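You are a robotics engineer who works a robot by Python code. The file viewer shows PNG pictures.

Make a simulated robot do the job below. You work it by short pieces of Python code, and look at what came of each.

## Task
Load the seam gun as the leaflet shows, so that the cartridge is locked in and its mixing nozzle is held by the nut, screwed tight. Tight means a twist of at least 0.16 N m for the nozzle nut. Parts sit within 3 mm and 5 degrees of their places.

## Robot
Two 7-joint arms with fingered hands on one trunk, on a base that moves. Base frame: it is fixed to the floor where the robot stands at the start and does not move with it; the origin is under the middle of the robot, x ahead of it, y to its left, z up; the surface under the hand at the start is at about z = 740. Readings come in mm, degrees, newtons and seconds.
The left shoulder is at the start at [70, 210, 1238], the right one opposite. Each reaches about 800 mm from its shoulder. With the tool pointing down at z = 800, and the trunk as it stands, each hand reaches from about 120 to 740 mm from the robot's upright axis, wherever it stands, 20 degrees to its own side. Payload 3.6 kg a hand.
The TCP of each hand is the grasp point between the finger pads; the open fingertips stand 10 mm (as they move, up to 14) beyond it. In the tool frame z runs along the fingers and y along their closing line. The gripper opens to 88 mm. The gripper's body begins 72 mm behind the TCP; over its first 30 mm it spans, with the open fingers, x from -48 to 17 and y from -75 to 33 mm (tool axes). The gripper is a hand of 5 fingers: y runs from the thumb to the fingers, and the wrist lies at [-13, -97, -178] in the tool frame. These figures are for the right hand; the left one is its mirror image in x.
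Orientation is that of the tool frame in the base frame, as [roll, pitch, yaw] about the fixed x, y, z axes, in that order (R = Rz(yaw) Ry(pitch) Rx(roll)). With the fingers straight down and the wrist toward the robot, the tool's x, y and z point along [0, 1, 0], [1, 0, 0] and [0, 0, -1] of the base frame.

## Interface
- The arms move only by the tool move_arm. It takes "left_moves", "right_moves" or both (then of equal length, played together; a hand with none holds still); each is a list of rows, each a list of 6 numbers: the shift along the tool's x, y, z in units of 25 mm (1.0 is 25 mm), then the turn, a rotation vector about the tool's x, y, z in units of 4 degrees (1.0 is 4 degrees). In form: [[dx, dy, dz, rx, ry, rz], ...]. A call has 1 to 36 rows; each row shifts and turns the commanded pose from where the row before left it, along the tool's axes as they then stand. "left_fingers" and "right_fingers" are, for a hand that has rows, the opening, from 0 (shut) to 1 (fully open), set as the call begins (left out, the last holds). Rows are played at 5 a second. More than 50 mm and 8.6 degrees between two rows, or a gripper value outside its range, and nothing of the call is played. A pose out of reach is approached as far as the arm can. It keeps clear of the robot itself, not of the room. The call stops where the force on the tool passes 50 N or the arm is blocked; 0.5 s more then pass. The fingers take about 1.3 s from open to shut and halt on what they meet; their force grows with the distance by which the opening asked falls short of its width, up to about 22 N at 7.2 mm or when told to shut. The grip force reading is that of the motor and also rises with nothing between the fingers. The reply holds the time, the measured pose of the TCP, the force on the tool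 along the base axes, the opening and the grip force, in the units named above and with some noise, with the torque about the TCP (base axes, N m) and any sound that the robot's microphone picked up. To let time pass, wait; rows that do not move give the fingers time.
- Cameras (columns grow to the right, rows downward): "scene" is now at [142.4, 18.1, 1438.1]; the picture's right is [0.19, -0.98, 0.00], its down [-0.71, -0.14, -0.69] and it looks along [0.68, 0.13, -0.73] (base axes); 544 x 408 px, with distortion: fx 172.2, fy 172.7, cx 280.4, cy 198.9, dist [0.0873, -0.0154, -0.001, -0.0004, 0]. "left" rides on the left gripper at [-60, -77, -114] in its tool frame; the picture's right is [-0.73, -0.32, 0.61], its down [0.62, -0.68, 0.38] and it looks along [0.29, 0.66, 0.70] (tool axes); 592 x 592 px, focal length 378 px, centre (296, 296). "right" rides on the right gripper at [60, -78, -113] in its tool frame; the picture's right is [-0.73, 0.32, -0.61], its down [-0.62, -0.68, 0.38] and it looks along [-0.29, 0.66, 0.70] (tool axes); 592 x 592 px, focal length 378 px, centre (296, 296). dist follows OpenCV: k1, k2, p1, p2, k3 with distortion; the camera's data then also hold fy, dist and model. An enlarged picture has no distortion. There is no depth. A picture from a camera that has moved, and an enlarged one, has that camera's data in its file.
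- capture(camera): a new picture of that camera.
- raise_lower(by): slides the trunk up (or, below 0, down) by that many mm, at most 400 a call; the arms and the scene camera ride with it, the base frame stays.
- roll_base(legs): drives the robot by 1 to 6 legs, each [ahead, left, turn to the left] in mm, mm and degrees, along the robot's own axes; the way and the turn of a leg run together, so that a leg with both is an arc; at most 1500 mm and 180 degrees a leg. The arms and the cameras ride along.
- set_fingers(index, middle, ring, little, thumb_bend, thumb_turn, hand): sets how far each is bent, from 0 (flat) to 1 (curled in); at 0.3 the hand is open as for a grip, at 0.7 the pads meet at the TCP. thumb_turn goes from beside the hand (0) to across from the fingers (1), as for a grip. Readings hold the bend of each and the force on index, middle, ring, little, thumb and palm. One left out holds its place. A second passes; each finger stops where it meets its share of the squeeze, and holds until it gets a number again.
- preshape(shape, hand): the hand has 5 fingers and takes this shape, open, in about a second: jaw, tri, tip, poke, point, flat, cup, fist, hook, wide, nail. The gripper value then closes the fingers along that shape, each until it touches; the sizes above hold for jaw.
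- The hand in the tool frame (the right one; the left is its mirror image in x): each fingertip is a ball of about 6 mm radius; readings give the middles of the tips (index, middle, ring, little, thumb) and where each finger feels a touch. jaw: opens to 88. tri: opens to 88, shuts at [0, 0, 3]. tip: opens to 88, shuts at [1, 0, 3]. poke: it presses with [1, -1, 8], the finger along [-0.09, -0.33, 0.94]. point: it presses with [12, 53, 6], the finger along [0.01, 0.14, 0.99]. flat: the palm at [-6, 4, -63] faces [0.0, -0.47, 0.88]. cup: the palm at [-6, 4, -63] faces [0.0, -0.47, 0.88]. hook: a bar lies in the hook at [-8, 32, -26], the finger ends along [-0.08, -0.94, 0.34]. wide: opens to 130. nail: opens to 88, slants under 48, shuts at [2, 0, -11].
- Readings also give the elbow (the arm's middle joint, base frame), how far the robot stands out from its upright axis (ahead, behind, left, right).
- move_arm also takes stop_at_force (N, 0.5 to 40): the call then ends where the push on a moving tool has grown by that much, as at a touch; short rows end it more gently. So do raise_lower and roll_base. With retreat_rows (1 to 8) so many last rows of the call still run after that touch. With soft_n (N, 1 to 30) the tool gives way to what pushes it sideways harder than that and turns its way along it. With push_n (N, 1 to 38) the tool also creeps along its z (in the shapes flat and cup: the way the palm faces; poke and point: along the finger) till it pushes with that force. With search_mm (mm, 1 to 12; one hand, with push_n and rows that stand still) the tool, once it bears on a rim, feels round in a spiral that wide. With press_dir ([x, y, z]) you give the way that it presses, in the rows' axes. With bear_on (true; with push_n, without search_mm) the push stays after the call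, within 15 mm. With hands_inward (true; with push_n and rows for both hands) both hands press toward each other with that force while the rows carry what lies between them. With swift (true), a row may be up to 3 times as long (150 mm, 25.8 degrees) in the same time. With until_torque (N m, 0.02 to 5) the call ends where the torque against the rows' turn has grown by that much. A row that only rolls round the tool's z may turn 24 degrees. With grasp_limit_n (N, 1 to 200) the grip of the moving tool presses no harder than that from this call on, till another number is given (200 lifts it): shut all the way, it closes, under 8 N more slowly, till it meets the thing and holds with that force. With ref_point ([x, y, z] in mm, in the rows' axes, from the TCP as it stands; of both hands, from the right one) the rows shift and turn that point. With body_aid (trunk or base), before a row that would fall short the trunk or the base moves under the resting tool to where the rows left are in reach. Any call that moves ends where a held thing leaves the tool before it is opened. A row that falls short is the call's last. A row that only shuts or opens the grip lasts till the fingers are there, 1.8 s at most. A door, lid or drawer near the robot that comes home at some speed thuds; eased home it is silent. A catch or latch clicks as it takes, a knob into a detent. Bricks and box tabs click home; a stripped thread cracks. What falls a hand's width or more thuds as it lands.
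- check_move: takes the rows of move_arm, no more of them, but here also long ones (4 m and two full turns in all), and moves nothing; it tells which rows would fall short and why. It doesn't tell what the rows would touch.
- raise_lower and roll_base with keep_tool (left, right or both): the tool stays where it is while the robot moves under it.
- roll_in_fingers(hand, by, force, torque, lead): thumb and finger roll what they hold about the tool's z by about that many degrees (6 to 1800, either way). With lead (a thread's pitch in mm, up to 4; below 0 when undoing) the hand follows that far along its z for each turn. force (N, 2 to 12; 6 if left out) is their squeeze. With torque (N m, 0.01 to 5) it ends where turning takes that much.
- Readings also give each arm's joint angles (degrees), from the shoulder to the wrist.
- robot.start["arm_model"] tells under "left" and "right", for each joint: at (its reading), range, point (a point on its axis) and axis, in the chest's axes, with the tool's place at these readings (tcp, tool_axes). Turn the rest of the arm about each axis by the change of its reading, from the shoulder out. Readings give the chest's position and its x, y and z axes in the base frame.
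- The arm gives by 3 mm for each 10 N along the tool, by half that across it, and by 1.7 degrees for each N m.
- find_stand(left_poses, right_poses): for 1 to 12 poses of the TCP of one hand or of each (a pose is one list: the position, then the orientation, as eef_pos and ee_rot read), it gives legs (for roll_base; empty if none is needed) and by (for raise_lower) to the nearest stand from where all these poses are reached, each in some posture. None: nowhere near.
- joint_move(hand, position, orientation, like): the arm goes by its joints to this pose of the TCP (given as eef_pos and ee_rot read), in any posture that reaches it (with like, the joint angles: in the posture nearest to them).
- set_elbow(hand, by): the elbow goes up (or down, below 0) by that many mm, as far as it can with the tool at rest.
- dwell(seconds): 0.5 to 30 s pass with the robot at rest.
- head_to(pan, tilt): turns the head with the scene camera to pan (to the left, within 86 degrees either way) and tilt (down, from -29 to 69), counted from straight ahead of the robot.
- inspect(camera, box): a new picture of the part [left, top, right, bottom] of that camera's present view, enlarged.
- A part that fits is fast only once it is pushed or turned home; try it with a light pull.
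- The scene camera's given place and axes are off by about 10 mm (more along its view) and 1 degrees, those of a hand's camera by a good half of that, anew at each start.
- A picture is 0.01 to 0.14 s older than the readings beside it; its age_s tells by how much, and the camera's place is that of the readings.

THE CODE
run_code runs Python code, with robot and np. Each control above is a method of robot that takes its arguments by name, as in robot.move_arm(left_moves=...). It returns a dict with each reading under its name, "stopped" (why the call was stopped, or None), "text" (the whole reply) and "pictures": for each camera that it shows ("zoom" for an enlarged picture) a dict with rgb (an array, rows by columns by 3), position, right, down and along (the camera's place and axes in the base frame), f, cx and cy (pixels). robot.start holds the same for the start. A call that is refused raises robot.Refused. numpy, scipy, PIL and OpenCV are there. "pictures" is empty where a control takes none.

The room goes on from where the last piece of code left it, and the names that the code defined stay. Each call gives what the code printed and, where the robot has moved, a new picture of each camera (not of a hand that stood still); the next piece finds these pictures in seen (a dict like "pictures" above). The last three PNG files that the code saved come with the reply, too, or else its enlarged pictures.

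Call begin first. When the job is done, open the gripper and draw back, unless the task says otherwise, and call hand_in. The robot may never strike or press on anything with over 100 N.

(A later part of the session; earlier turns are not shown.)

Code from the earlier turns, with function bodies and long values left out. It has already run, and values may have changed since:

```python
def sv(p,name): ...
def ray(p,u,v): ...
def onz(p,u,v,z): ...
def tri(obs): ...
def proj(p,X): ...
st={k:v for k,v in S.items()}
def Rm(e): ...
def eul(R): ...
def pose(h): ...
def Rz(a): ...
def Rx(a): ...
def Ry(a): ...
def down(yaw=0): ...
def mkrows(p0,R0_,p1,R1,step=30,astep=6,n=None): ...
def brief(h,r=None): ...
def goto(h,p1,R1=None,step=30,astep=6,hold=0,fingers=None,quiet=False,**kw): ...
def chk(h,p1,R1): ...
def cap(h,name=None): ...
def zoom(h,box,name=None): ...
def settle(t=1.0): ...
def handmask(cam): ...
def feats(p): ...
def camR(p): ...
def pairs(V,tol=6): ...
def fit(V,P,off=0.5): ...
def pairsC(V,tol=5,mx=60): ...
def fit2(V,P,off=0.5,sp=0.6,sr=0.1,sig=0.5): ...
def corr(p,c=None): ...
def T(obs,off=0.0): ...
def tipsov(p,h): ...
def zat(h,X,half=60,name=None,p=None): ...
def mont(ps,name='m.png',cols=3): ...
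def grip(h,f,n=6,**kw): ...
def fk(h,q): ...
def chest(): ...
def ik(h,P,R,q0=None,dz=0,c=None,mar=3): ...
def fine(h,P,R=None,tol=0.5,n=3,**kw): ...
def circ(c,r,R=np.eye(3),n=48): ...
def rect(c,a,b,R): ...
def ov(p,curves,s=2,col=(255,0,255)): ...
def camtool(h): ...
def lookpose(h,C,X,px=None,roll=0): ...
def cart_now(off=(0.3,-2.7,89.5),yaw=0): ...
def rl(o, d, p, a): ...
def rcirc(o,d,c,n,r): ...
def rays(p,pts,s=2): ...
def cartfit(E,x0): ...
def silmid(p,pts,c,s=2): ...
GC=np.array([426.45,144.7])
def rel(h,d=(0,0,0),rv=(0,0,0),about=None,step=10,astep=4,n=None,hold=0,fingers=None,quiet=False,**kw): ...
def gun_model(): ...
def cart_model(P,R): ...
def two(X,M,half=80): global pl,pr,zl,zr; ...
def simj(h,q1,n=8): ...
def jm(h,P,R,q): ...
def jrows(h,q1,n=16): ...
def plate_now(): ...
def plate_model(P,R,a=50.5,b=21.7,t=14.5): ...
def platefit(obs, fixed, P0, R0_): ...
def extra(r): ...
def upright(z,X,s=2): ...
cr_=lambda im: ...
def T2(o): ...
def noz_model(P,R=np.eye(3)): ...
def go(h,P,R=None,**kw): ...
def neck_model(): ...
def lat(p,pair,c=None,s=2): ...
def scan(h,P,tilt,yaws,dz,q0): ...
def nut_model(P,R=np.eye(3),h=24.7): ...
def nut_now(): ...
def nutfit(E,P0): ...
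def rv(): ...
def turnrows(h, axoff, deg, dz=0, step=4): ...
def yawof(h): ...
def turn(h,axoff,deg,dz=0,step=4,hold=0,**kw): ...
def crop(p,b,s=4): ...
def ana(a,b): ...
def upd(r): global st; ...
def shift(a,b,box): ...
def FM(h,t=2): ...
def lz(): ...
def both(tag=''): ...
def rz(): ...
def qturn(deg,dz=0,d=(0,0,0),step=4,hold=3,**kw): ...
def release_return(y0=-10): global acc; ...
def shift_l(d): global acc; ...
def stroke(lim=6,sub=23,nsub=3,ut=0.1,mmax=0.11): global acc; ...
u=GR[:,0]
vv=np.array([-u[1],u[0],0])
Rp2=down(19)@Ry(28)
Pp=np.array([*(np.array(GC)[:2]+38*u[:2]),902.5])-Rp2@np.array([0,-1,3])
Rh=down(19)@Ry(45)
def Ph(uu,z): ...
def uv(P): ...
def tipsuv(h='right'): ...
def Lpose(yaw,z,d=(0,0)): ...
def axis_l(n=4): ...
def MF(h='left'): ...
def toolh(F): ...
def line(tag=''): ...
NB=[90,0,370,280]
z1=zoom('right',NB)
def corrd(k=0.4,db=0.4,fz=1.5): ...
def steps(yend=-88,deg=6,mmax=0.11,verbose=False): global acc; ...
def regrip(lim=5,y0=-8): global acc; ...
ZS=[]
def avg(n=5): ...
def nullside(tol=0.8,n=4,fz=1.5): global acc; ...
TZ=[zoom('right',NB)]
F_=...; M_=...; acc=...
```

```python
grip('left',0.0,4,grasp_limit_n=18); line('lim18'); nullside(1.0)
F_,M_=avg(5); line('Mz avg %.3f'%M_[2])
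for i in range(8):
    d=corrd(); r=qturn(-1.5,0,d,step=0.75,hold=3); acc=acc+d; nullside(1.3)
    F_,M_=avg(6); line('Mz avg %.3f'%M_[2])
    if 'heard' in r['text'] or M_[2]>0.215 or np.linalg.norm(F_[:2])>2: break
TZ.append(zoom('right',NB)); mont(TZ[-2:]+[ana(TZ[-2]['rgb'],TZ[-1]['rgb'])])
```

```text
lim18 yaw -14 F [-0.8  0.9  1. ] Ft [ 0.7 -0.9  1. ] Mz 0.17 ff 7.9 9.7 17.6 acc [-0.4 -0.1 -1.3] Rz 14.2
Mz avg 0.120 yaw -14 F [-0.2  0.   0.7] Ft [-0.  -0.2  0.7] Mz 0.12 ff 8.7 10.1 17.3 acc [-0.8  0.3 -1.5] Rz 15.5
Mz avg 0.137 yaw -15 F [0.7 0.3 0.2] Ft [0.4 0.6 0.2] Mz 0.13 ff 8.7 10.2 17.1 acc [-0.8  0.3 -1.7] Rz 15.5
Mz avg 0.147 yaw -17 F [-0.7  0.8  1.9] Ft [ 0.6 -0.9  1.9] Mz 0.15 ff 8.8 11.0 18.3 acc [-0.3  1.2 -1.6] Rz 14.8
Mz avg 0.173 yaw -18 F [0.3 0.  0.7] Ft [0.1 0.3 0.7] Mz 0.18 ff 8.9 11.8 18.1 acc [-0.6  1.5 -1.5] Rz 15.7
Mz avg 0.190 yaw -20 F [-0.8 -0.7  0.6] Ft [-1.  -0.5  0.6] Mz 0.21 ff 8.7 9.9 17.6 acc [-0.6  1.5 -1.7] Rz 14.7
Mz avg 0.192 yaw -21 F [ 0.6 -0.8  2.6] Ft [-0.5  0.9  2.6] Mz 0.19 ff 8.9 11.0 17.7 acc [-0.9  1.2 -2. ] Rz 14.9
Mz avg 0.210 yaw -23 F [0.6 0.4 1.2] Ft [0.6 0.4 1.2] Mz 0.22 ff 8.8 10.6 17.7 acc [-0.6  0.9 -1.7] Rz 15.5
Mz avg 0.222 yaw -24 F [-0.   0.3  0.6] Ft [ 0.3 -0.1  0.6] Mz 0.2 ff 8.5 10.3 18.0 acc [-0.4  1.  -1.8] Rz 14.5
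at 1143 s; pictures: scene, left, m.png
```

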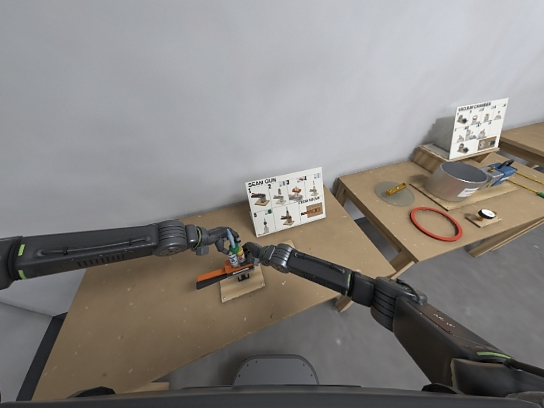

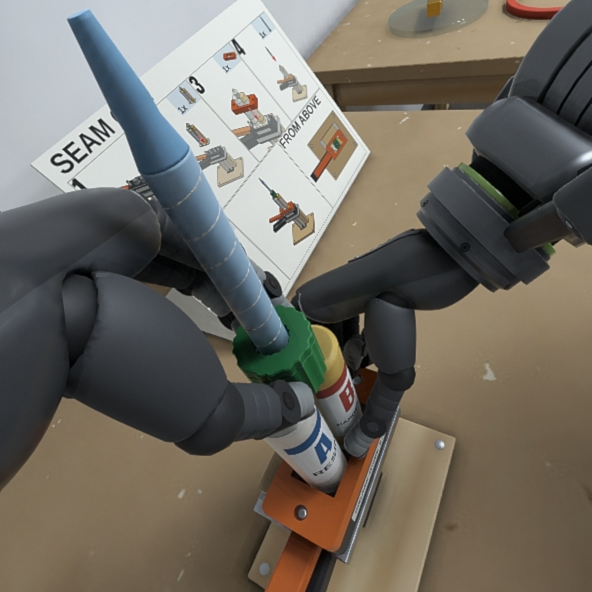

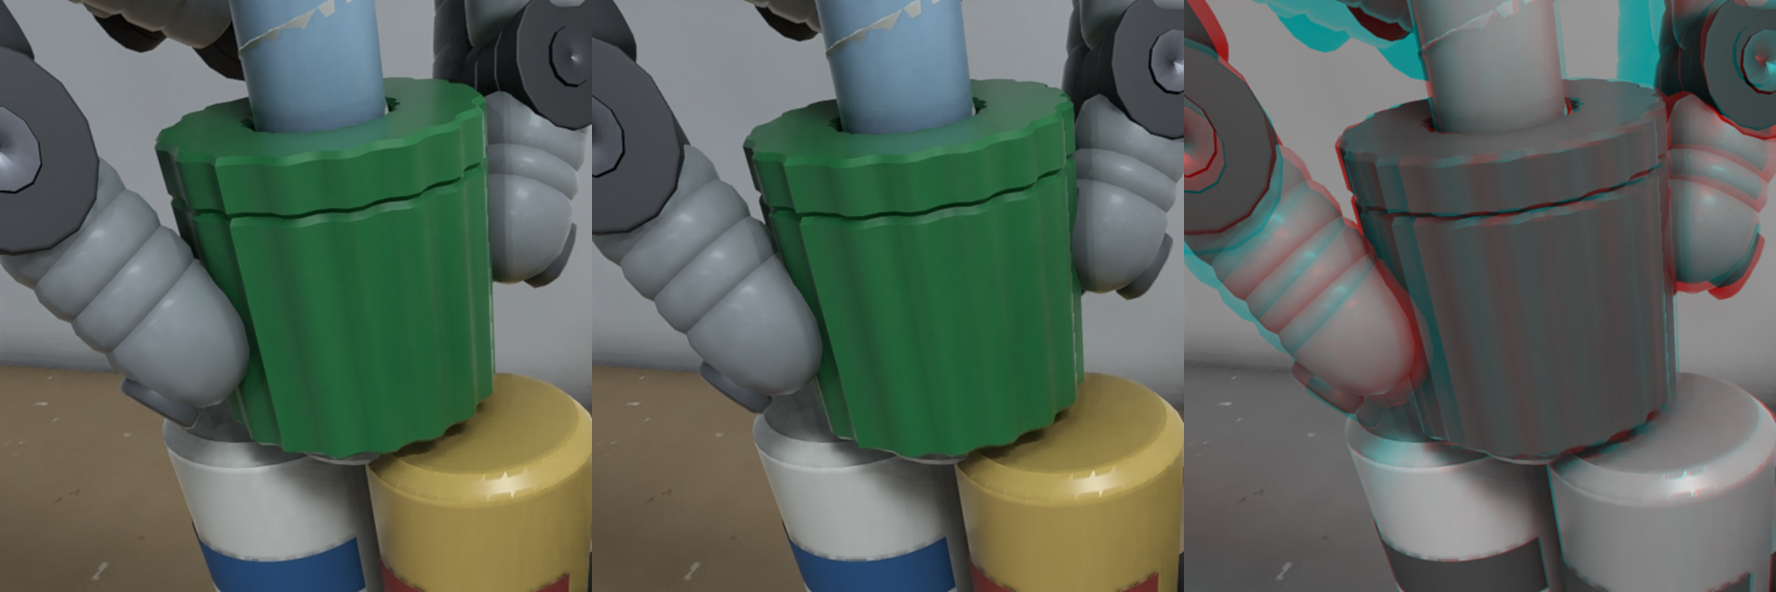

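```python
for i in range(2):
    d=corrd(); r=qturn(-1.2,0,d,step=0.6,hold=3); acc=acc+d; nullside(1.3)
    F_,M_=avg(10); line('Mz avg %.3f'%M_[2])
    if 'heard' in r['text'] or M_[2]>0.235: break
TZ.append(zoom('right',NB))
# unload the twist before letting go
r=qturn(3,0,step=1,hold=3); F_,M_=avg(3); line('unload Mz %.3f'%M_[2])
for lim in (10,5):
    nullside(1.0); grip('left',0.0,3,grasp_limit_n=lim); line('lim%d'%lim)
grip('left',0.38,4); grip('left',0.5,2)
F_,M_=avg(8); line('free Mz %.3f'%M_[2])
TZ.append(zoom('right',NB)); mont(TZ[-3:])
```

```text
Mz avg 0.223 yaw -26 F [0.6 0.1 2.4] Ft [0.4 0.5 2.4] Mz 0.24 ff 8.8 11.0 18.0 acc [-0.4  1.  -2. ] Rz 15.1
Mz avg 0.245 yaw -27 F [-0.9  0.4  0.9] Ft [-0.  -1.   0.9] Mz 0.24 ff 8.6 10.3 18.8 acc [-0.2  1.1 -1.8] Rz 14.3
unload Mz 0.173 yaw -24 F [-1.   0.6  0.8] Ft [ 0.1 -1.2  0.8] Mz 0.17 ff 8.3 10.2 18.4 acc [-0.2  1.1 -1.8] Rz 14.9
lim10 yaw -24 F [-0.4  0.2  0.7] Ft [ 0.  -0.5  0.7] Mz 0.1 ff 5.8 6.5 10.1 acc [-0.6  1.3 -2. ] Rz 14.5
lim5 yaw -24 F [ 0.2 -0.5  2.6] Ft [-0.4  0.4  2.6] Mz 0.06 ff 3.3 3.7 5.3 acc [-0.6  1.3 -2. ] Rz 15.6
free Mz -0.008 yaw -24 F [ 0.  -0.3 -0.3] Ft [-0.2  0.1 -0.3] Mz 0.01 ff 0.0 0.1 0.1 acc [-0.6  1.3 -2. ] Rz 15.6
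at 1169 s; pictures: scene, left, m.png
```

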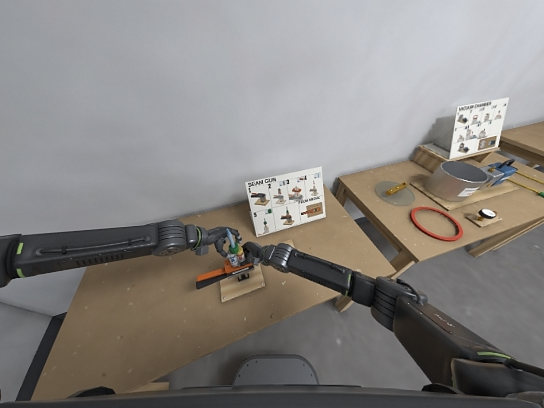

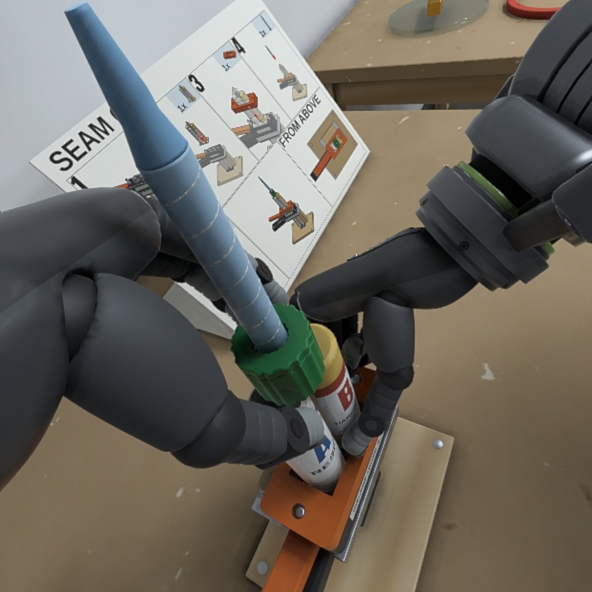

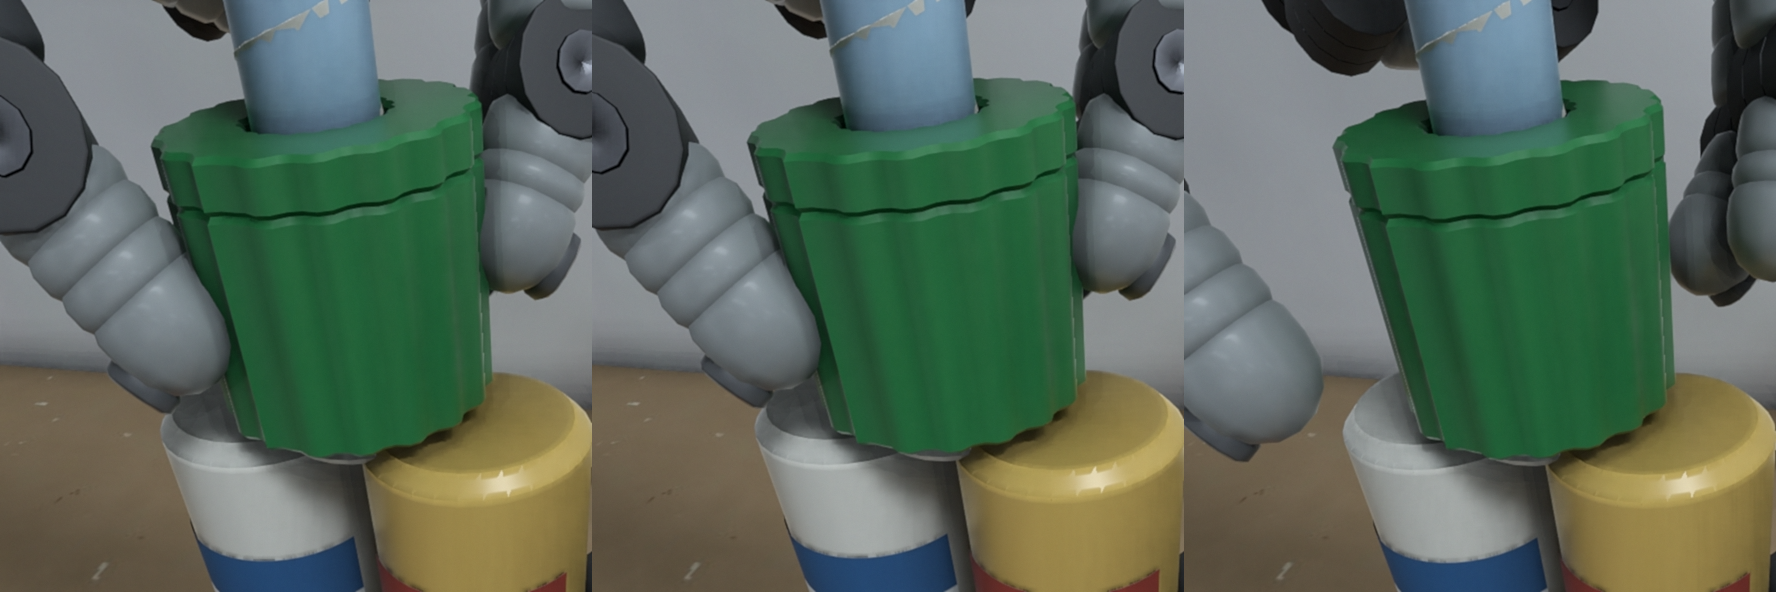

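```python
y=np.radians(yawof('left')); ex=np.array([-np.sin(y),np.cos(y),0])
rel('left',[0,0,4],step=2,stop_at_force=3)
rel('left',30*ex+[0,0,2],step=5,stop_at_force=3)
r=qturn(-10-yawof('left'),step=5,hold=0,stop_at_force=3)
P_,R_=pose('left'); go('left',np.array([436,207,1025]),down(-10)@Ry(-25),step=8,stop_at_force=3)
for i in range(5):
    rel('right',[0,0,1.8],hold=2)
    if st['right_wrist_force'][2]<0.8 and i>1: break
rel('right',[0,0,3],step=1.5); print(tipsuv())
r=upd(robot.set_fingers(index=0.48,thumb_bend=0.48,hand='right')); brief('right'); print(tipsuv())
```

```text
left t 1169.4 pos [426.5, 145.9, 1013.9] rot [179.3, 24.0, 65.6] F [0.4, 0.1, 0.4] M [-0.04, 0.02, 0.01] w 43.2 g 0.1 ff [0.0, 0.0, 0.1, 0.1, 0.0, 0.0] stop None
left t 1171.4 pos [439.1, 174.2, 1017.5] rot [179.3, 24.0, 65.6] F [0.5, 0.1, 0.1] M [-0.06, 0.0, -0.02] w 43.2 g 0.1 ff [0.0, 0.0, 0.0, 0.0, 0.0, 0.0] stop None
left t 1174.8 pos [437.1, 208.2, 1024.4] rot [179.6, 24.9, 79.8] F [0.6, 0.2, 0.1] M [0.0, 0.0, 0.02] w 43.2 g 0.1 ff [0.0, 0.0, 0.0, 0.0, 0.0, 0.1] stop None
right t 1175.4 pos [431.2, 140.0, 919.6] rot [179.5, -45.1, 109.3] F [0.7, 0.8, 12.0] M [0.09, -0.09, -0.02] w 17.9 g 6.5 ff [9.6, 0.0, 0.0, 0.0, 2.9, 0.0] stop None
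right t 1176.1 pos [430.6, 139.8, 918.5] rot [179.7, -45.0, 109.2] F [-0.7, -0.1, 9.0] M [0.07, -0.04, -0.03] w 17.9 g 4.7 ff [6.1, 0.1, 0.0, 0.0, 2.8, 0.1] stop None
right t 1176.8 pos [430.2, 139.7, 918.9] rot [179.8, -45.0, 108.9] F [-2.1, 0.1, 4.4] M [0.06, -0.02, 0.01] w 17.9 g 1.8 ff [2.8, 0.0, 0.0, 0.0, 1.6, 0.0] stop None
right t 1177.5 pos [430.8, 139.2, 919.2] rot [179.9, -44.8, 108.9] F [-1.3, 1.2, 2.2] M [-0.02, 0.0, -0.01] w 18.8 g 2.3 ff [1.6, 0.0, 0.0, 0.0, 1.2, 0.1] stop None
right t 1178.2 pos [430.9, 139.1, 919.6] rot [-180.0, -44.7, 108.7] F [-0.4, 1.5, 1.0] M [0.03, 0.02, -0.02] w 19.9 g 1.7 ff [0.4, 0.0, 0.0, 0.0, 0.7, 0.0] stop None
right t 1179.1 pos [429.9, 139.0, 920.7] rot [-180.0, -44.7, 108.7] F [0.2, 0.3, 0.1] M [0.01, -0.02, 0.0] w 21.0 g 0.0 ff [0.0, 0.0, 0.0, 0.0, 0.3, 0.0] stop stopped in row 2 (right hand): the held thing left the tool; the commanded pose is now the measured one
[[4.1, 20.0, 917.6], [43.8, -3.2, 947.0], [58.0, -7.2, 942.5], [67.8, -6.9, 939.5], [3.7, -16.4, 917.9]]
right t 1180.1 pos [429.9, 139.0, 920.6] rot [-180.0, -44.7, 108.7] F [-0.3, 0.0, 0.2] M [0.0, -0.02, 0.02] w 45.9 g 0.1 ff [0.0, 0.0, 0.0, 0.0, 0.1, 0.1] stop None
[[1.7, 30.8, 921.1], [43.8, -3.2, 946.9], [58.0, -7.2, 942.4], [67.8, -6.9, 939.4], [6.6, -29.8, 917.6]]
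at 1180 s; pictures: scene, right, left
```

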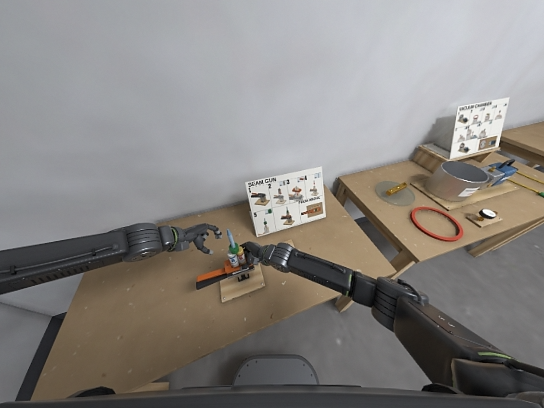

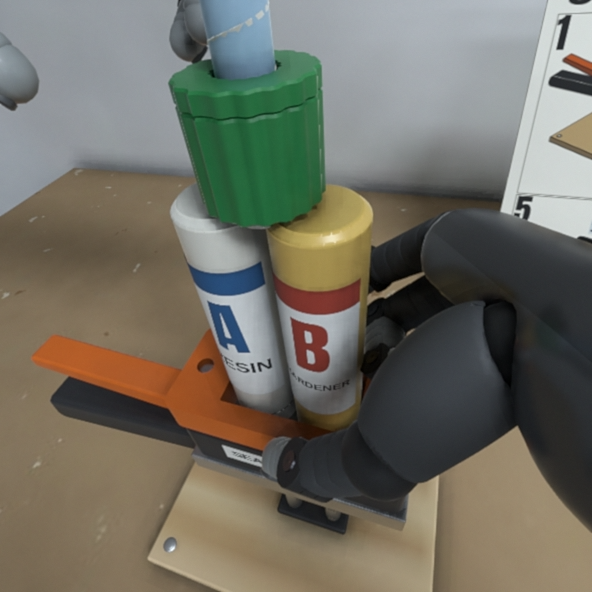

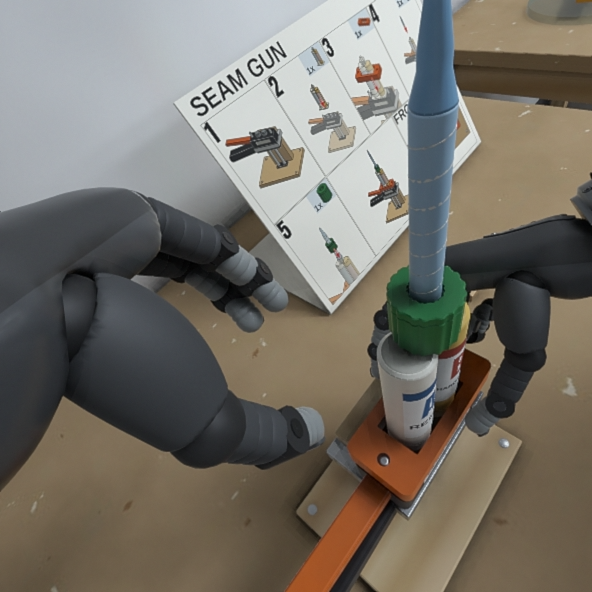

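```python
rel('right',4*u+[0,0,5],step=2,stop_at_force=3)
rel('right',30*u+[0,0,4],step=5,stop_at_force=3)
rel('right',45*u+[0,0,18],step=10,stop_at_force=4)
r=upd(robot.preshape(shape='tri',hand='right'))
go('right',Pp+60*u+[0,0,40],Rp2,step=10,astep=5,fingers=0.72,stop_at_force=5)
go('right',Pp+45*u+[0,0,25],Rp2,step=8,stop_at_force=4)
go('right',Pp+0.5*vv,Rp2,step=5,stop_at_force=3)
p_,_=pose('right'); rel('right',0.5*(Pp+0.5*vv-p_),hold=1)
grip('right',0.0,8,grasp_limit_n=5); brief('right')
for j in range(3):
    F=MF('right')
    if np.linalg.norm(F[:2])<1.0: break
    rel('right',[*np.clip(0.4*F[:2],-1,1),0],hold=3)
grip('right',0.0,3,grasp_limit_n=8); brief('right')
```

```text
right t 1181.2 pos [430.6, 134.1, 925.7] rot [-180.0, -44.7, 108.7] F [0.3, -0.4, 0.0] M [0.0, -0.01, 0.0] w 46.2 g 0.0 ff [0.0, 0.0, 0.0, 0.1, 0.0, 0.0] stop None
right t 1183.0 pos [440.5, 105.8, 929.5] rot [-180.0, -44.8, 108.7] F [0.0, 0.1, 0.0] M [-0.01, -0.03, 0.0] w 46.2 g 0.1 ff [0.1, 0.0, 0.0, 0.0, 0.1, 0.1] stop None
right t 1185.5 pos [453.8, 64.2, 948.3] rot [-180.0, -44.8, 108.7] F [-0.5, -0.2, 0.1] M [-0.01, -0.02, -0.02] w 46.2 g 0.1 ff [0.0, 0.0, 0.0, 0.0, 0.0, 0.1] stop None
right t 1187.9 pos [461.0, 50.3, 946.1] rot [-180.0, -28.4, 108.8] F [-0.5, 0.0, -0.3] M [0.01, 0.0, -0.01] w 62.5 g 0.1 ff [0.0, 0.0, 0.0, 0.1, 0.0, 0.0] stop None
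right t 1189.5 pos [454.2, 65.3, 928.9] rot [179.8, -27.7, 109.4] F [0.4, -0.1, 0.0] M [0.02, 0.01, -0.06] w 64.7 g 0.0 ff [0.1, 0.1, 0.0, 0.0, 0.0, 0.0] stop None
right t 1192.2 pos [441.1, 108.1, 904.2] rot [-179.6, -28.2, 108.6] F [-0.2, -0.3, -0.2] M [-0.01, -0.01, 0.0] w 64.7 g 0.1 ff [0.1, 0.0, 0.0, 0.1, 0.0, 0.0] stop None
right t 1192.7 pos [441.2, 108.4, 906.6] rot [-179.6, -28.2, 108.6] F [-1.4, 0.0, -0.2] M [0.0, 0.02, -0.03] w 64.7 g 0.1 ff [0.0, 0.0, 0.0, 0.1, 0.1, 0.1] stop None
right t 1195.5 pos [441.3, 108.3, 906.1] rot [-179.7, -28.2, 108.7] F [2.7, -0.1, 0.7] M [-0.05, -0.05, 0.0] w 38.0 g 5.5 ff [3.0, 3.6, 0.1, 0.0, 4.9, 0.0] stop None
right t 1196.2 pos [441.7, 108.4, 905.2] rot [-179.7, -28.2, 108.7] F [2.0, -0.3, 0.8] M [0.02, -0.01, 0.01] w 37.7 g 7.6 ff [4.0, 4.8, 0.0, 0.0, 6.9, 0.0] stop None
at 1196 s; pictures: scene, right
```

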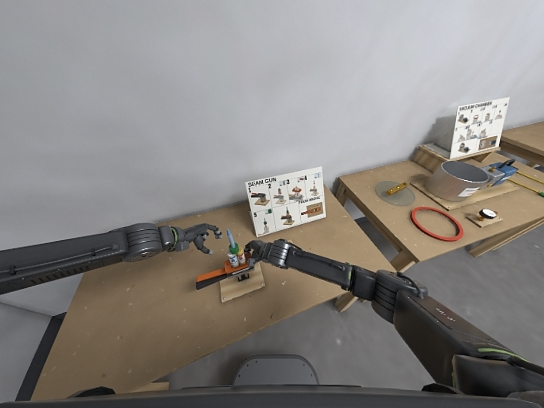

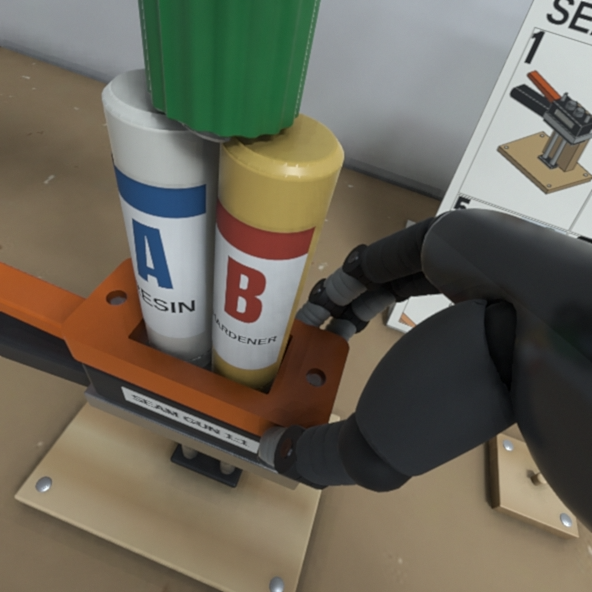

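```python
rel('right',0.6*vv,hold=3)
XP=np.array([*(np.array(GC)[:2]),905])
za=zat('left',XP,half=110); ra=zoom('right',[220,280,400,460])
up=0
for i in range(6):
    r=rel('right',[0,0,0.6],hold=4); up+=0.6; print('  mean',MF('right'))
    if MF('right')[2]<-1.9 or 'heard' in r['text']: break
zb=zat('left',XP,half=110); rb=zoom('right',[220,280,400,460])
rel('right',[0,0,-up-0.4],n=2,hold=3)
mont([za,zb,ana(za['rgb'],zb['rgb']),ra,rb,ana(ra['rgb'],rb['rgb'])])
```

```text
right t 1197.1 pos [441.7, 108.4, 905.3] rot [-179.6, -28.2, 108.6] F [2.5, 0.2, 0.4] M [0.01, -0.01, -0.03] w 37.3 g 8.1 ff [4.1, 4.9, 0.0, 0.0, 7.0, 0.0] stop None
right t 1198.2 pos [441.7, 108.4, 905.3] rot [-179.6, -28.2, 108.6] F [2.1, -0.4, 0.3] M [0.01, -0.01, -0.05] w 37.3 g 8.0 ff [3.9, 5.0, 0.0, 0.0, 7.0, 0.0] stop None
  mean [ 2.12 -0.28  0.54]
right t 1199.5 pos [442.4, 108.2, 906.4] rot [-179.6, -28.2, 108.6] F [0.8, -0.3, -0.7] M [-0.06, -0.07, 0.01] w 36.9 g 7.6 ff [3.9, 4.8, 0.1, 0.0, 7.0, 0.0] stop None
  mean [1.48 0.06 0.25]
right t 1200.6 pos [442.5, 108.2, 906.7] rot [-179.6, -28.2, 108.7] F [0.9, -0.6, -1.4] M [0.01, -0.03, 0.0] w 36.7 g 8.0 ff [3.9, 4.5, 0.1, 0.1, 7.6, 0.0] stop None
  mean [ 1.04 -0.18 -1.24]
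right t 1201.7 pos [442.3, 108.2, 906.9] rot [-179.6, -28.2, 108.6] F [2.2, -0.2, -1.2] M [-0.02, 0.0, 0.03] w 36.6 g 8.0 ff [4.3, 4.9, 0.0, 0.0, 7.3, 0.0] stop None
  mean [ 2.14 -0.15 -1.75]
right t 1202.8 pos [442.2, 108.2, 906.9] rot [-179.6, -28.2, 108.6] F [2.9, 0.2, -1.9] M [-0.01, -0.01, 0.0] w 36.6 g 8.1 ff [4.3, 4.9, 0.0, 0.0, 7.3, 0.1] stop None
  mean [ 2.03 -0.44 -1.89]
   !!! heard: pop at 1203.9
right t 1203.9 pos [442.4, 109.2, 909.7] rot [-179.7, -28.2, 108.8] F [0.9, -0.5, -0.7] M [-0.01, -0.02, 0.07] w 36.4 g 8.3 ff [3.9, 4.6, 0.1, 0.0, 7.8, 0.1] stop None
  mean [ 1.15 -0.26 -0.85]
right t 1205.0 pos [442.6, 109.1, 905.6] rot [-179.7, -28.2, 108.8] F [2.6, 0.3, 2.3] M [0.01, -0.02, 0.02] w 36.4 g 8.1 ff [4.6, 5.4, 0.0, 0.0, 7.2, 0.0] stop None
at 1205 s; pictures: scene, m.png
```

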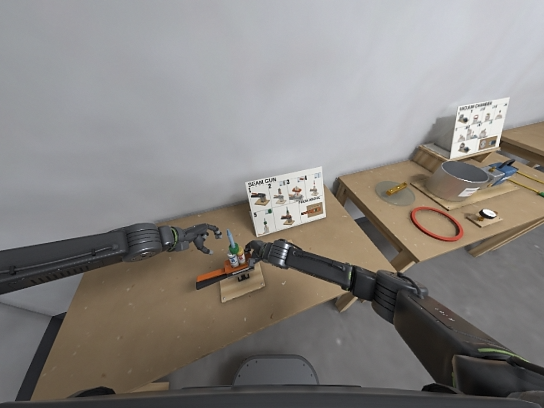

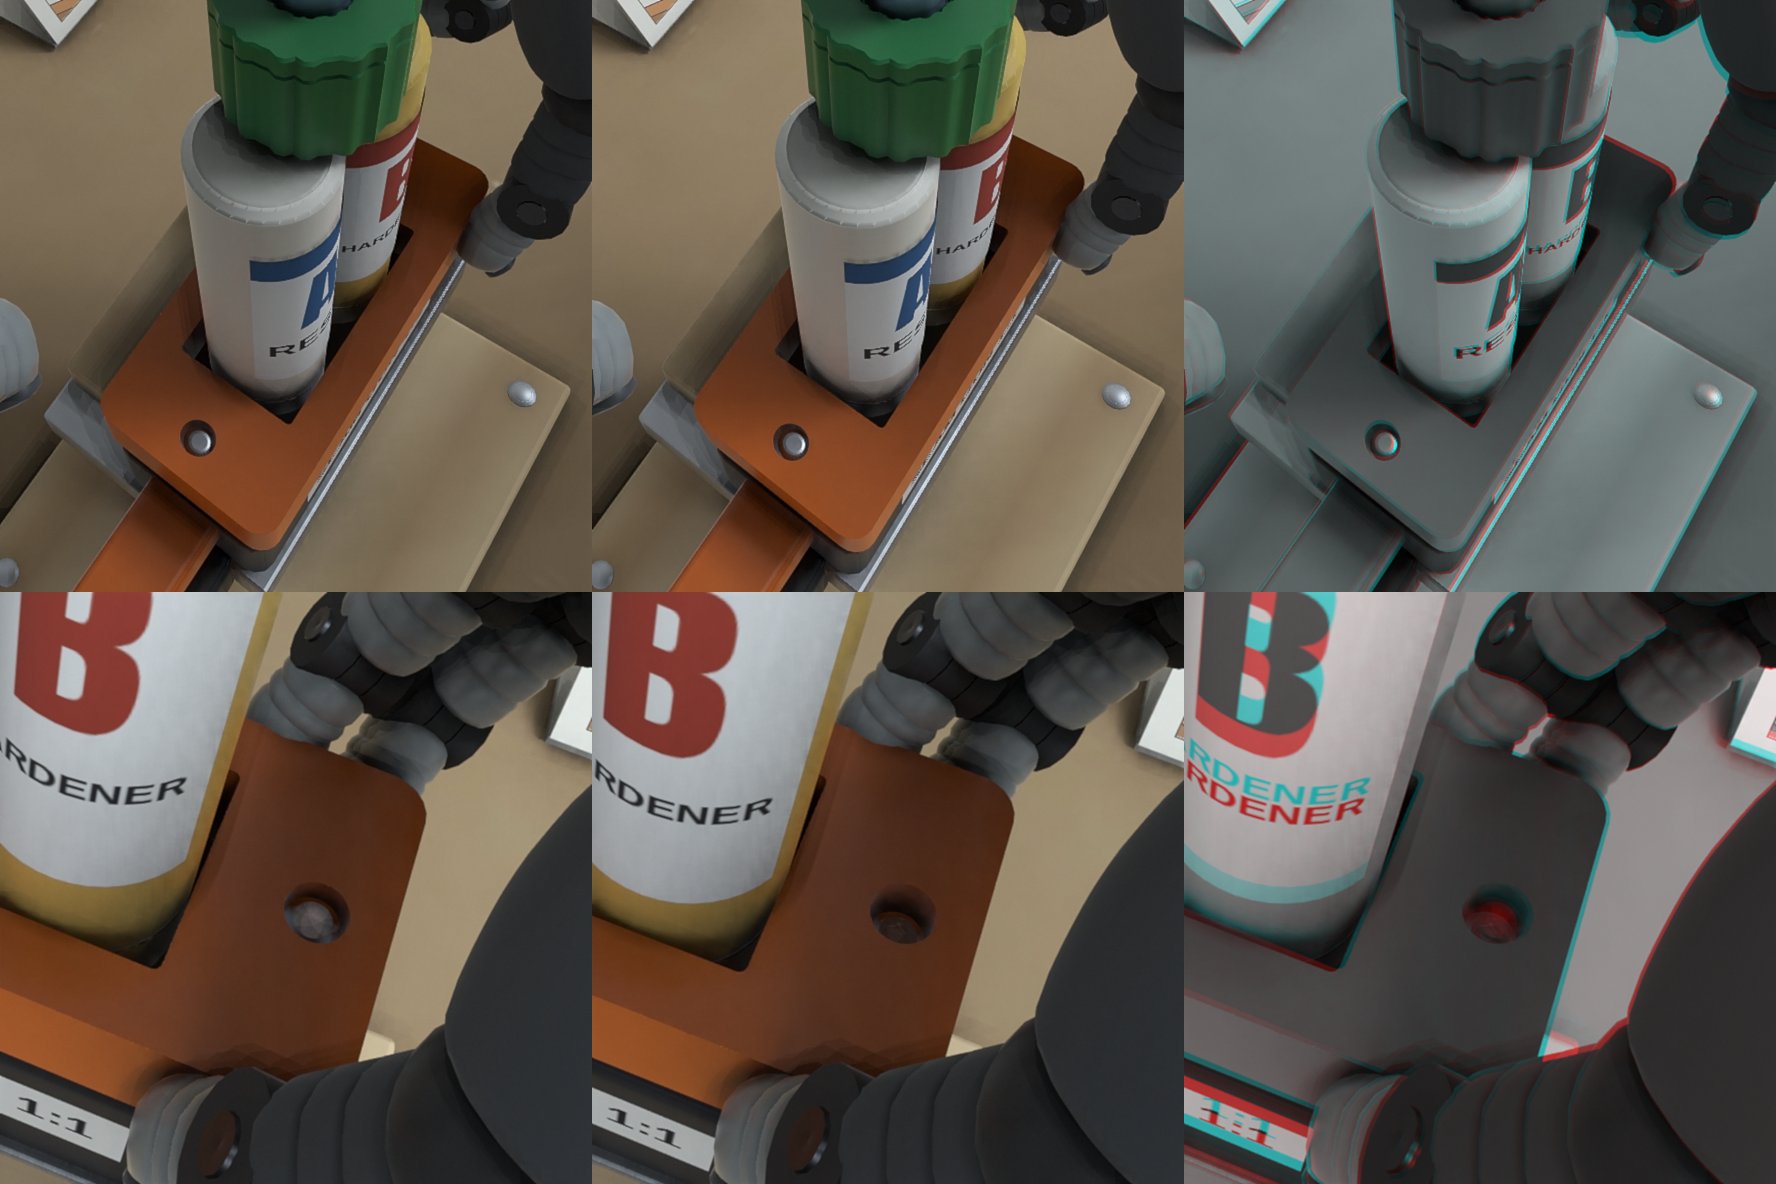

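```python
snapped=False
for i in range(2):
    r=rel('right',[0,0,-1.3],hold=3)
    if 'snap' in r['text']: snapped=True;break
    if st['right_wrist_force'][2]>6: break
if not snapped:
    for i in range(6):
        r=rel('right',[0,0,1.6],hold=2)
        if st['right_wrist_force'][2]<-1.8: break
    for i in range(8):
        r=rel('right',[0,0,-1.8],hold=3)
        if 'heard' in r['text'] or st['right_wrist_force'][2]>7: break
    snapped='snap' in r['text']
print(snapped)
```

```text
right t 1205.9 pos [441.4, 108.8, 906.4] rot [-179.7, -28.2, 108.8] F [3.3, 0.6, 2.4] M [0.0, -0.03, 0.03] w 36.4 g 8.1 ff [4.7, 5.5, 0.1, 0.0, 7.1, 0.0] stop None
right t 1207.0 pos [440.7, 108.9, 906.1] rot [-179.9, -28.2, 108.8] F [2.7, -0.4, 5.1] M [0.04, -0.06, 0.05] w 36.6 g 8.1 ff [5.1, 5.4, 0.0, 0.0, 7.5, 0.0] stop None
right t 1207.7 pos [440.7, 109.2, 906.4] rot [-179.9, -28.2, 108.8] F [1.8, 0.7, 2.6] M [0.02, -0.04, 0.03] w 37.2 g 7.9 ff [4.3, 4.7, 0.0, 0.0, 7.5, 0.0] stop None
right t 1208.4 pos [441.8, 108.2, 906.3] rot [-179.8, -28.2, 108.7] F [1.3, -0.1, 0.3] M [-0.01, 0.01, 0.03] w 37.2 g 7.9 ff [4.0, 4.2, 0.0, 0.0, 7.3, 0.0] stop None
right t 1209.1 pos [442.8, 108.2, 907.6] rot [-179.8, -28.2, 108.7] F [0.4, 0.8, 0.1] M [0.01, -0.04, 0.01] w 37.2 g 8.1 ff [3.9, 4.0, 0.1, 0.0, 7.6, 0.0] stop None
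right t 1209.8 pos [442.3, 108.4, 908.3] rot [-179.8, -28.1, 108.7] F [-0.1, 1.7, -0.2] M [-0.01, -0.01, 0.01] w 37.2 g 7.8 ff [4.0, 4.1, 0.0, 0.1, 7.6, 0.1] stop None
right t 1210.5 pos [442.3, 109.3, 910.7] rot [-179.6, -28.2, 108.5] F [-0.2, 2.3, -1.3] M [-0.03, 0.02, -0.01] w 36.9 g 8.5 ff [3.8, 4.1, 0.0, 0.0, 7.5, 0.1] stop None
right t 1211.2 pos [442.9, 109.6, 911.5] rot [-179.6, -28.1, 108.5] F [0.0, 0.9, -2.1] M [-0.01, -0.02, 0.0] w 36.9 g 7.5 ff [3.7, 4.0, 0.1, 0.0, 7.5, 0.1] stop None
right t 1212.1 pos [442.6, 109.5, 911.5] rot [-179.6, -28.2, 108.5] F [-1.1, 1.2, -0.6] M [-0.04, 0.0, -0.02] w 36.9 g 8.1 ff [3.8, 4.2, 0.0, 0.1, 7.6, 0.0] stop None
right t 1213.0 pos [441.2, 109.3, 907.3] rot [-179.8, -28.2, 108.6] F [2.0, 1.5, 1.1] M [-0.02, -0.03, 0.0] w 36.9 g 8.0 ff [4.9, 5.0, 0.0, 0.1, 7.5, 0.0] stop None
right t 1213.9 pos [442.7, 108.7, 907.2] rot [-179.8, -28.2, 108.6] F [0.4, 0.3, 1.1] M [-0.02, 0.01, -0.01] w 36.9 g 7.5 ff [4.3, 4.5, 0.0, 0.1, 7.8, 0.1] stop None
right t 1214.8 pos [442.0, 109.5, 904.8] rot [-179.8, -28.2, 108.6] F [2.1, -0.4, 2.0] M [0.01, -0.05, -0.03] w 36.9 g 7.3 ff [4.9, 5.1, 0.1, 0.0, 7.6, 0.0] stop None
right t 1215.7 pos [442.2, 109.5, 904.4] rot [-179.7, -28.3, 108.7] F [1.1, -1.5, 4.8] M [0.04, 0.0, -0.02] w 36.9 g 7.9 ff [4.5, 4.6, 0.1, 0.0, 7.9, 0.1] stop None
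right t 1216.6 pos [442.1, 109.7, 905.3] rot [-179.8, -28.3, 108.8] F [1.8, -0.6, 6.4] M [0.04, -0.02, -0.03] w 37.2 g 8.5 ff [5.0, 5.1, 0.0, 0.1, 8.0, 0.0] stop None
right t 1217.5 pos [441.0, 108.5, 903.1] rot [-179.9, -28.3, 108.8] F [2.6, -1.1, 9.7] M [0.05, -0.04, -0.01] w 37.2 g 7.5 ff [5.0, 5.3, 0.0, 0.0, 8.1, 0.1] stop None
False
at 1218 s; pictures: scene
```

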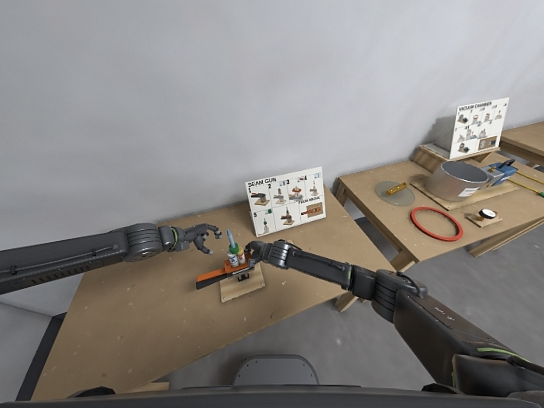

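```python
zc2=zat('left',XP,half=110); rc2=zoom('right',[40,230,360,550]); rc3=zoom('right',[220,280,400,460])
mont([za,zc2,ana(za['rgb'],zc2['rgb']),rc2,ra,rc3])
print(tipsuv(), st['right_touch'])
```

```text
[[29.4, 25.3, 903.6], [43.6, 24.6, 896.8], [83.2, -2.2, 942.1], [94.1, -2.7, 940.2], [37.2, -27.6, 902.0]] [[7.6, 19.3, 4.5], [-7.0, 19.6, 2.2], None, None, [0.8, -25.6, 2.2]]
at 1218 s; pictures: m.png
```

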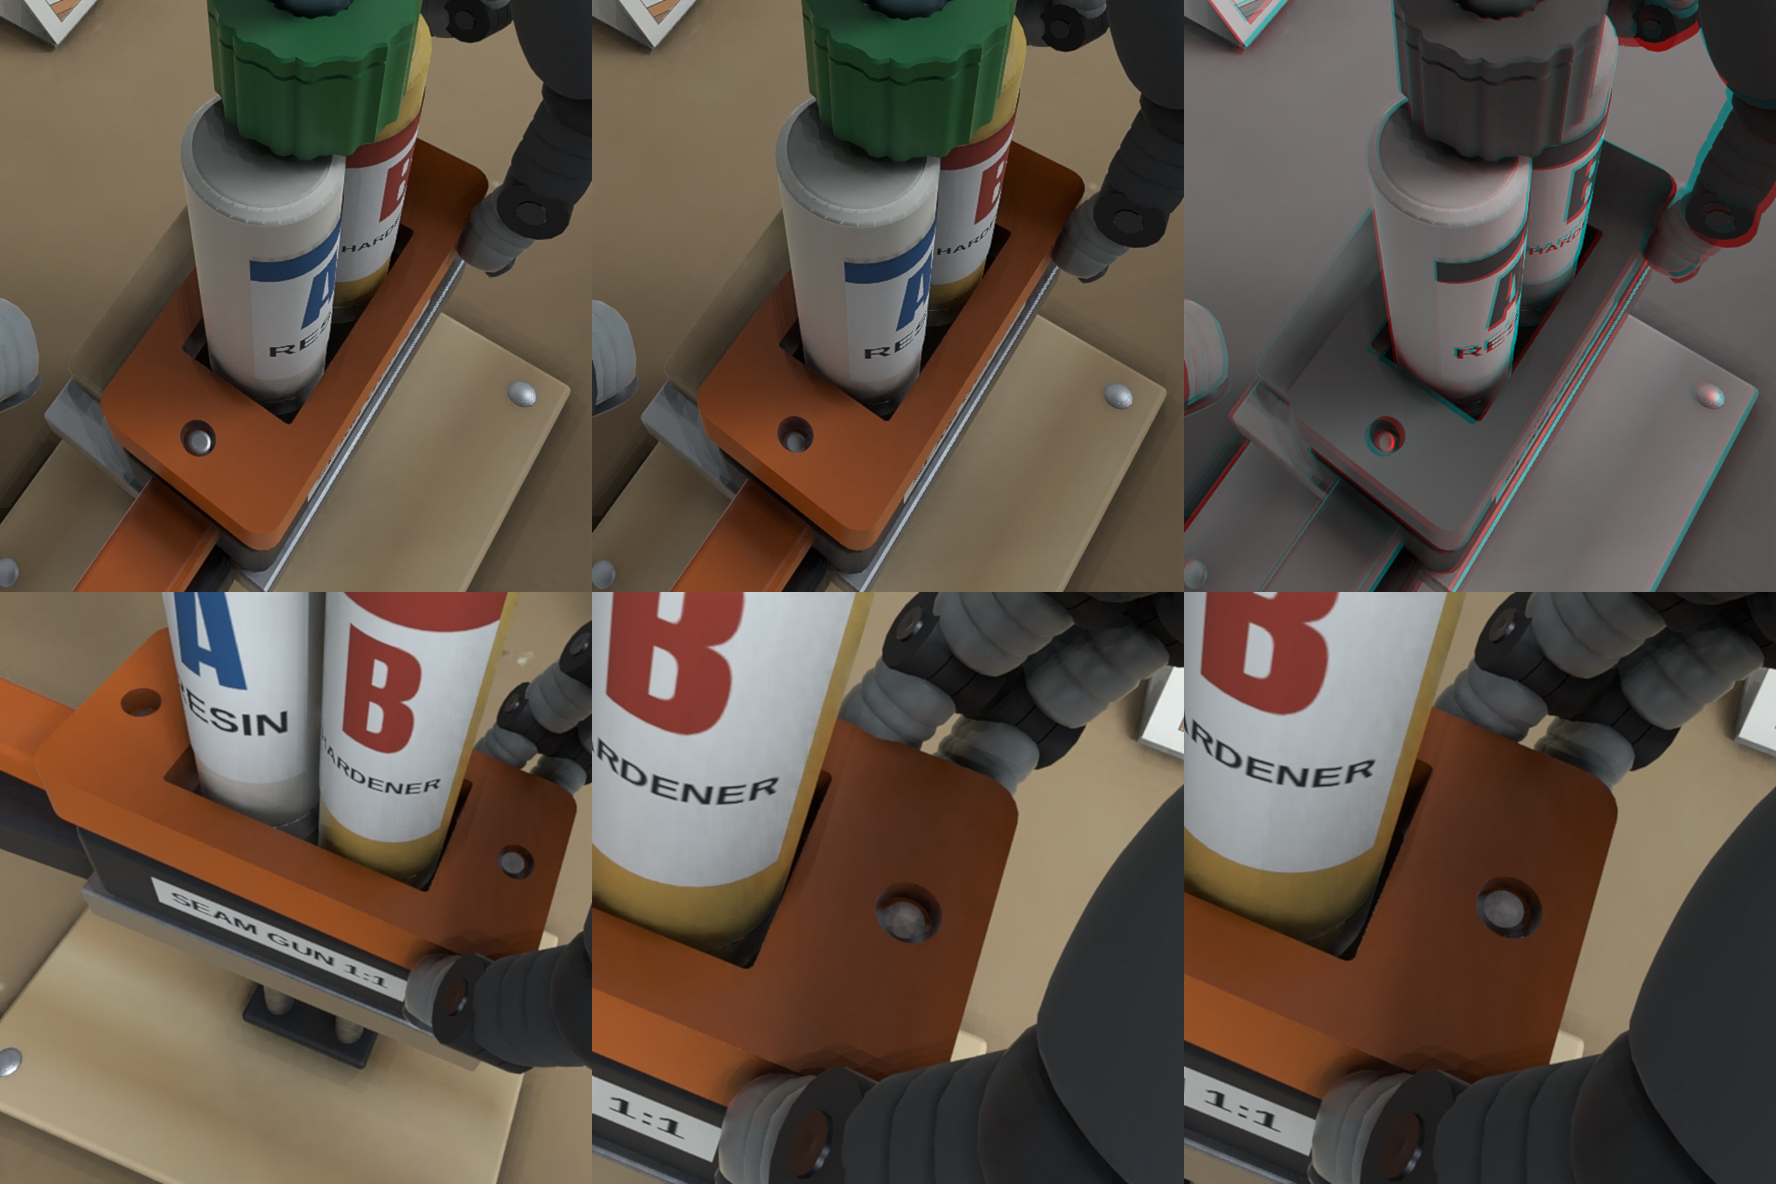

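```python
for i in range(4):
    r=rel('right',[0,0,1.5],hold=2)
    if st['right_wrist_force'][2]<2.0: break
grip('right',0.56,3); grip('right',0.75,2)
rel('right',30*u+[0,0,15],step=6,stop_at_force=4); rel('right',40*u+[0,0,25],step=10)
r=upd(robot.preshape(shape='tip',hand='right')); grip('right',0.45,4)
r=upd(robot.set_fingers(middle=1.0,ring=1.0,little=1.0,hand='right')); print(st['right_bend'],st['right_fingertips'])
go('right',Ph(70,935),Rh,step=10,stop_at_force=4)
go('right',Ph(35,924),Rh,step=6,stop_at_force=2)
go('right',Ph(14,924),Rh,step=3,stop_at_force=2)
go('right',Ph(5,924),Rh,step=2,stop_at_force=2)
print(tipsuv())
zc3=zat('left',XP,half=110); mont([za,zc3,ana(za['rgb'],zc3['rgb'])])
```

```text
right t 1218.2 pos [441.0, 108.5, 903.4] rot [-179.8, -28.2, 108.8] F [2.2, 0.1, 6.3] M [0.02, -0.03, -0.01] w 37.2 g 7.6 ff [5.0, 5.3, 0.1, 0.1, 7.9, 0.0] stop None
right t 1218.9 pos [441.7, 109.3, 904.4] rot [-179.7, -28.4, 108.7] F [0.0, -0.5, 3.3] M [0.03, -0.04, -0.02] w 37.2 g 8.2 ff [4.5, 4.7, 0.0, 0.0, 8.1, 0.0] stop None
right t 1219.8 pos [441.4, 109.3, 904.9] rot [-179.7, -28.1, 108.7] F [2.9, 0.7, 1.0] M [0.02, -0.03, 0.01] w 37.2 g 8.2 ff [4.9, 5.0, 0.1, 0.0, 7.1, 0.1] stop None
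right t 1224.6 pos [452.6, 80.7, 917.4] rot [-179.6, -28.1, 108.7] F [-0.6, 0.3, -0.1] M [-0.01, 0.01, 0.0] w 64.3 g 0.0 ff [0.0, 0.0, 0.0, 0.0, 0.0, 0.0] stop None
right t 1226.0 pos [463.4, 43.6, 944.6] rot [-179.7, -28.1, 108.7] F [0.0, -0.5, 0.0] M [0.01, -0.01, -0.04] w 64.3 g 0.1 ff [0.1, 0.0, 0.0, 0.0, 0.0, 0.0] stop None
[0.51, 0.99, 1.0, 1.0, 0.52, 1.0] [[0.7, 25.6, 2.8], [-8.1, -4.8, -47.1], [-21.3, -7.7, -51.8], [-31.3, -7.8, -55.9], [0.2, -27.7, 3.2]]
right t 1232.4 pos [449.9, 76.3, 938.1] rot [179.6, -44.9, 109.3] F [-0.6, 0.3, 0.4] M [-0.01, 0.03, 0.02] w 37.7 g 0.0 ff [0.1, 0.0, 0.0, 0.0, 0.0, 0.0] stop None
right t 1234.4 pos [439.6, 108.7, 926.7] rot [-179.9, -45.0, 109.0] F [0.3, -0.5, -0.3] M [-0.04, -0.01, 0.01] w 37.7 g 0.0 ff [0.0, 0.1, 0.2, 0.0, 0.0, 0.0] stop None
right t 1236.4 pos [430.5, 130.0, 925.9] rot [-179.9, -45.0, 109.0] F [-0.7, 0.0, -0.1] M [0.02, 0.04, -0.01] w 37.7 g 0.1 ff [0.0, 0.1, 0.1, 0.0, 0.0, 0.1] stop None
right t 1237.8 pos [428.9, 141.3, 926.7] rot [-179.9, -45.0, 109.0] F [-0.5, 0.5, -0.1] M [-0.01, 0.02, 0.0] w 37.7 g 0.1 ff [0.0, 0.0, 0.1, 0.1, 0.0, 0.1] stop None
[[1.5, 26.8, 925.2], [44.1, -4.6, 955.2], [55.7, -6.4, 948.3], [64.6, -7.4, 945.4], [1.6, -26.5, 924.6]]
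at 1238 s; pictures: scene, right, m.png
```

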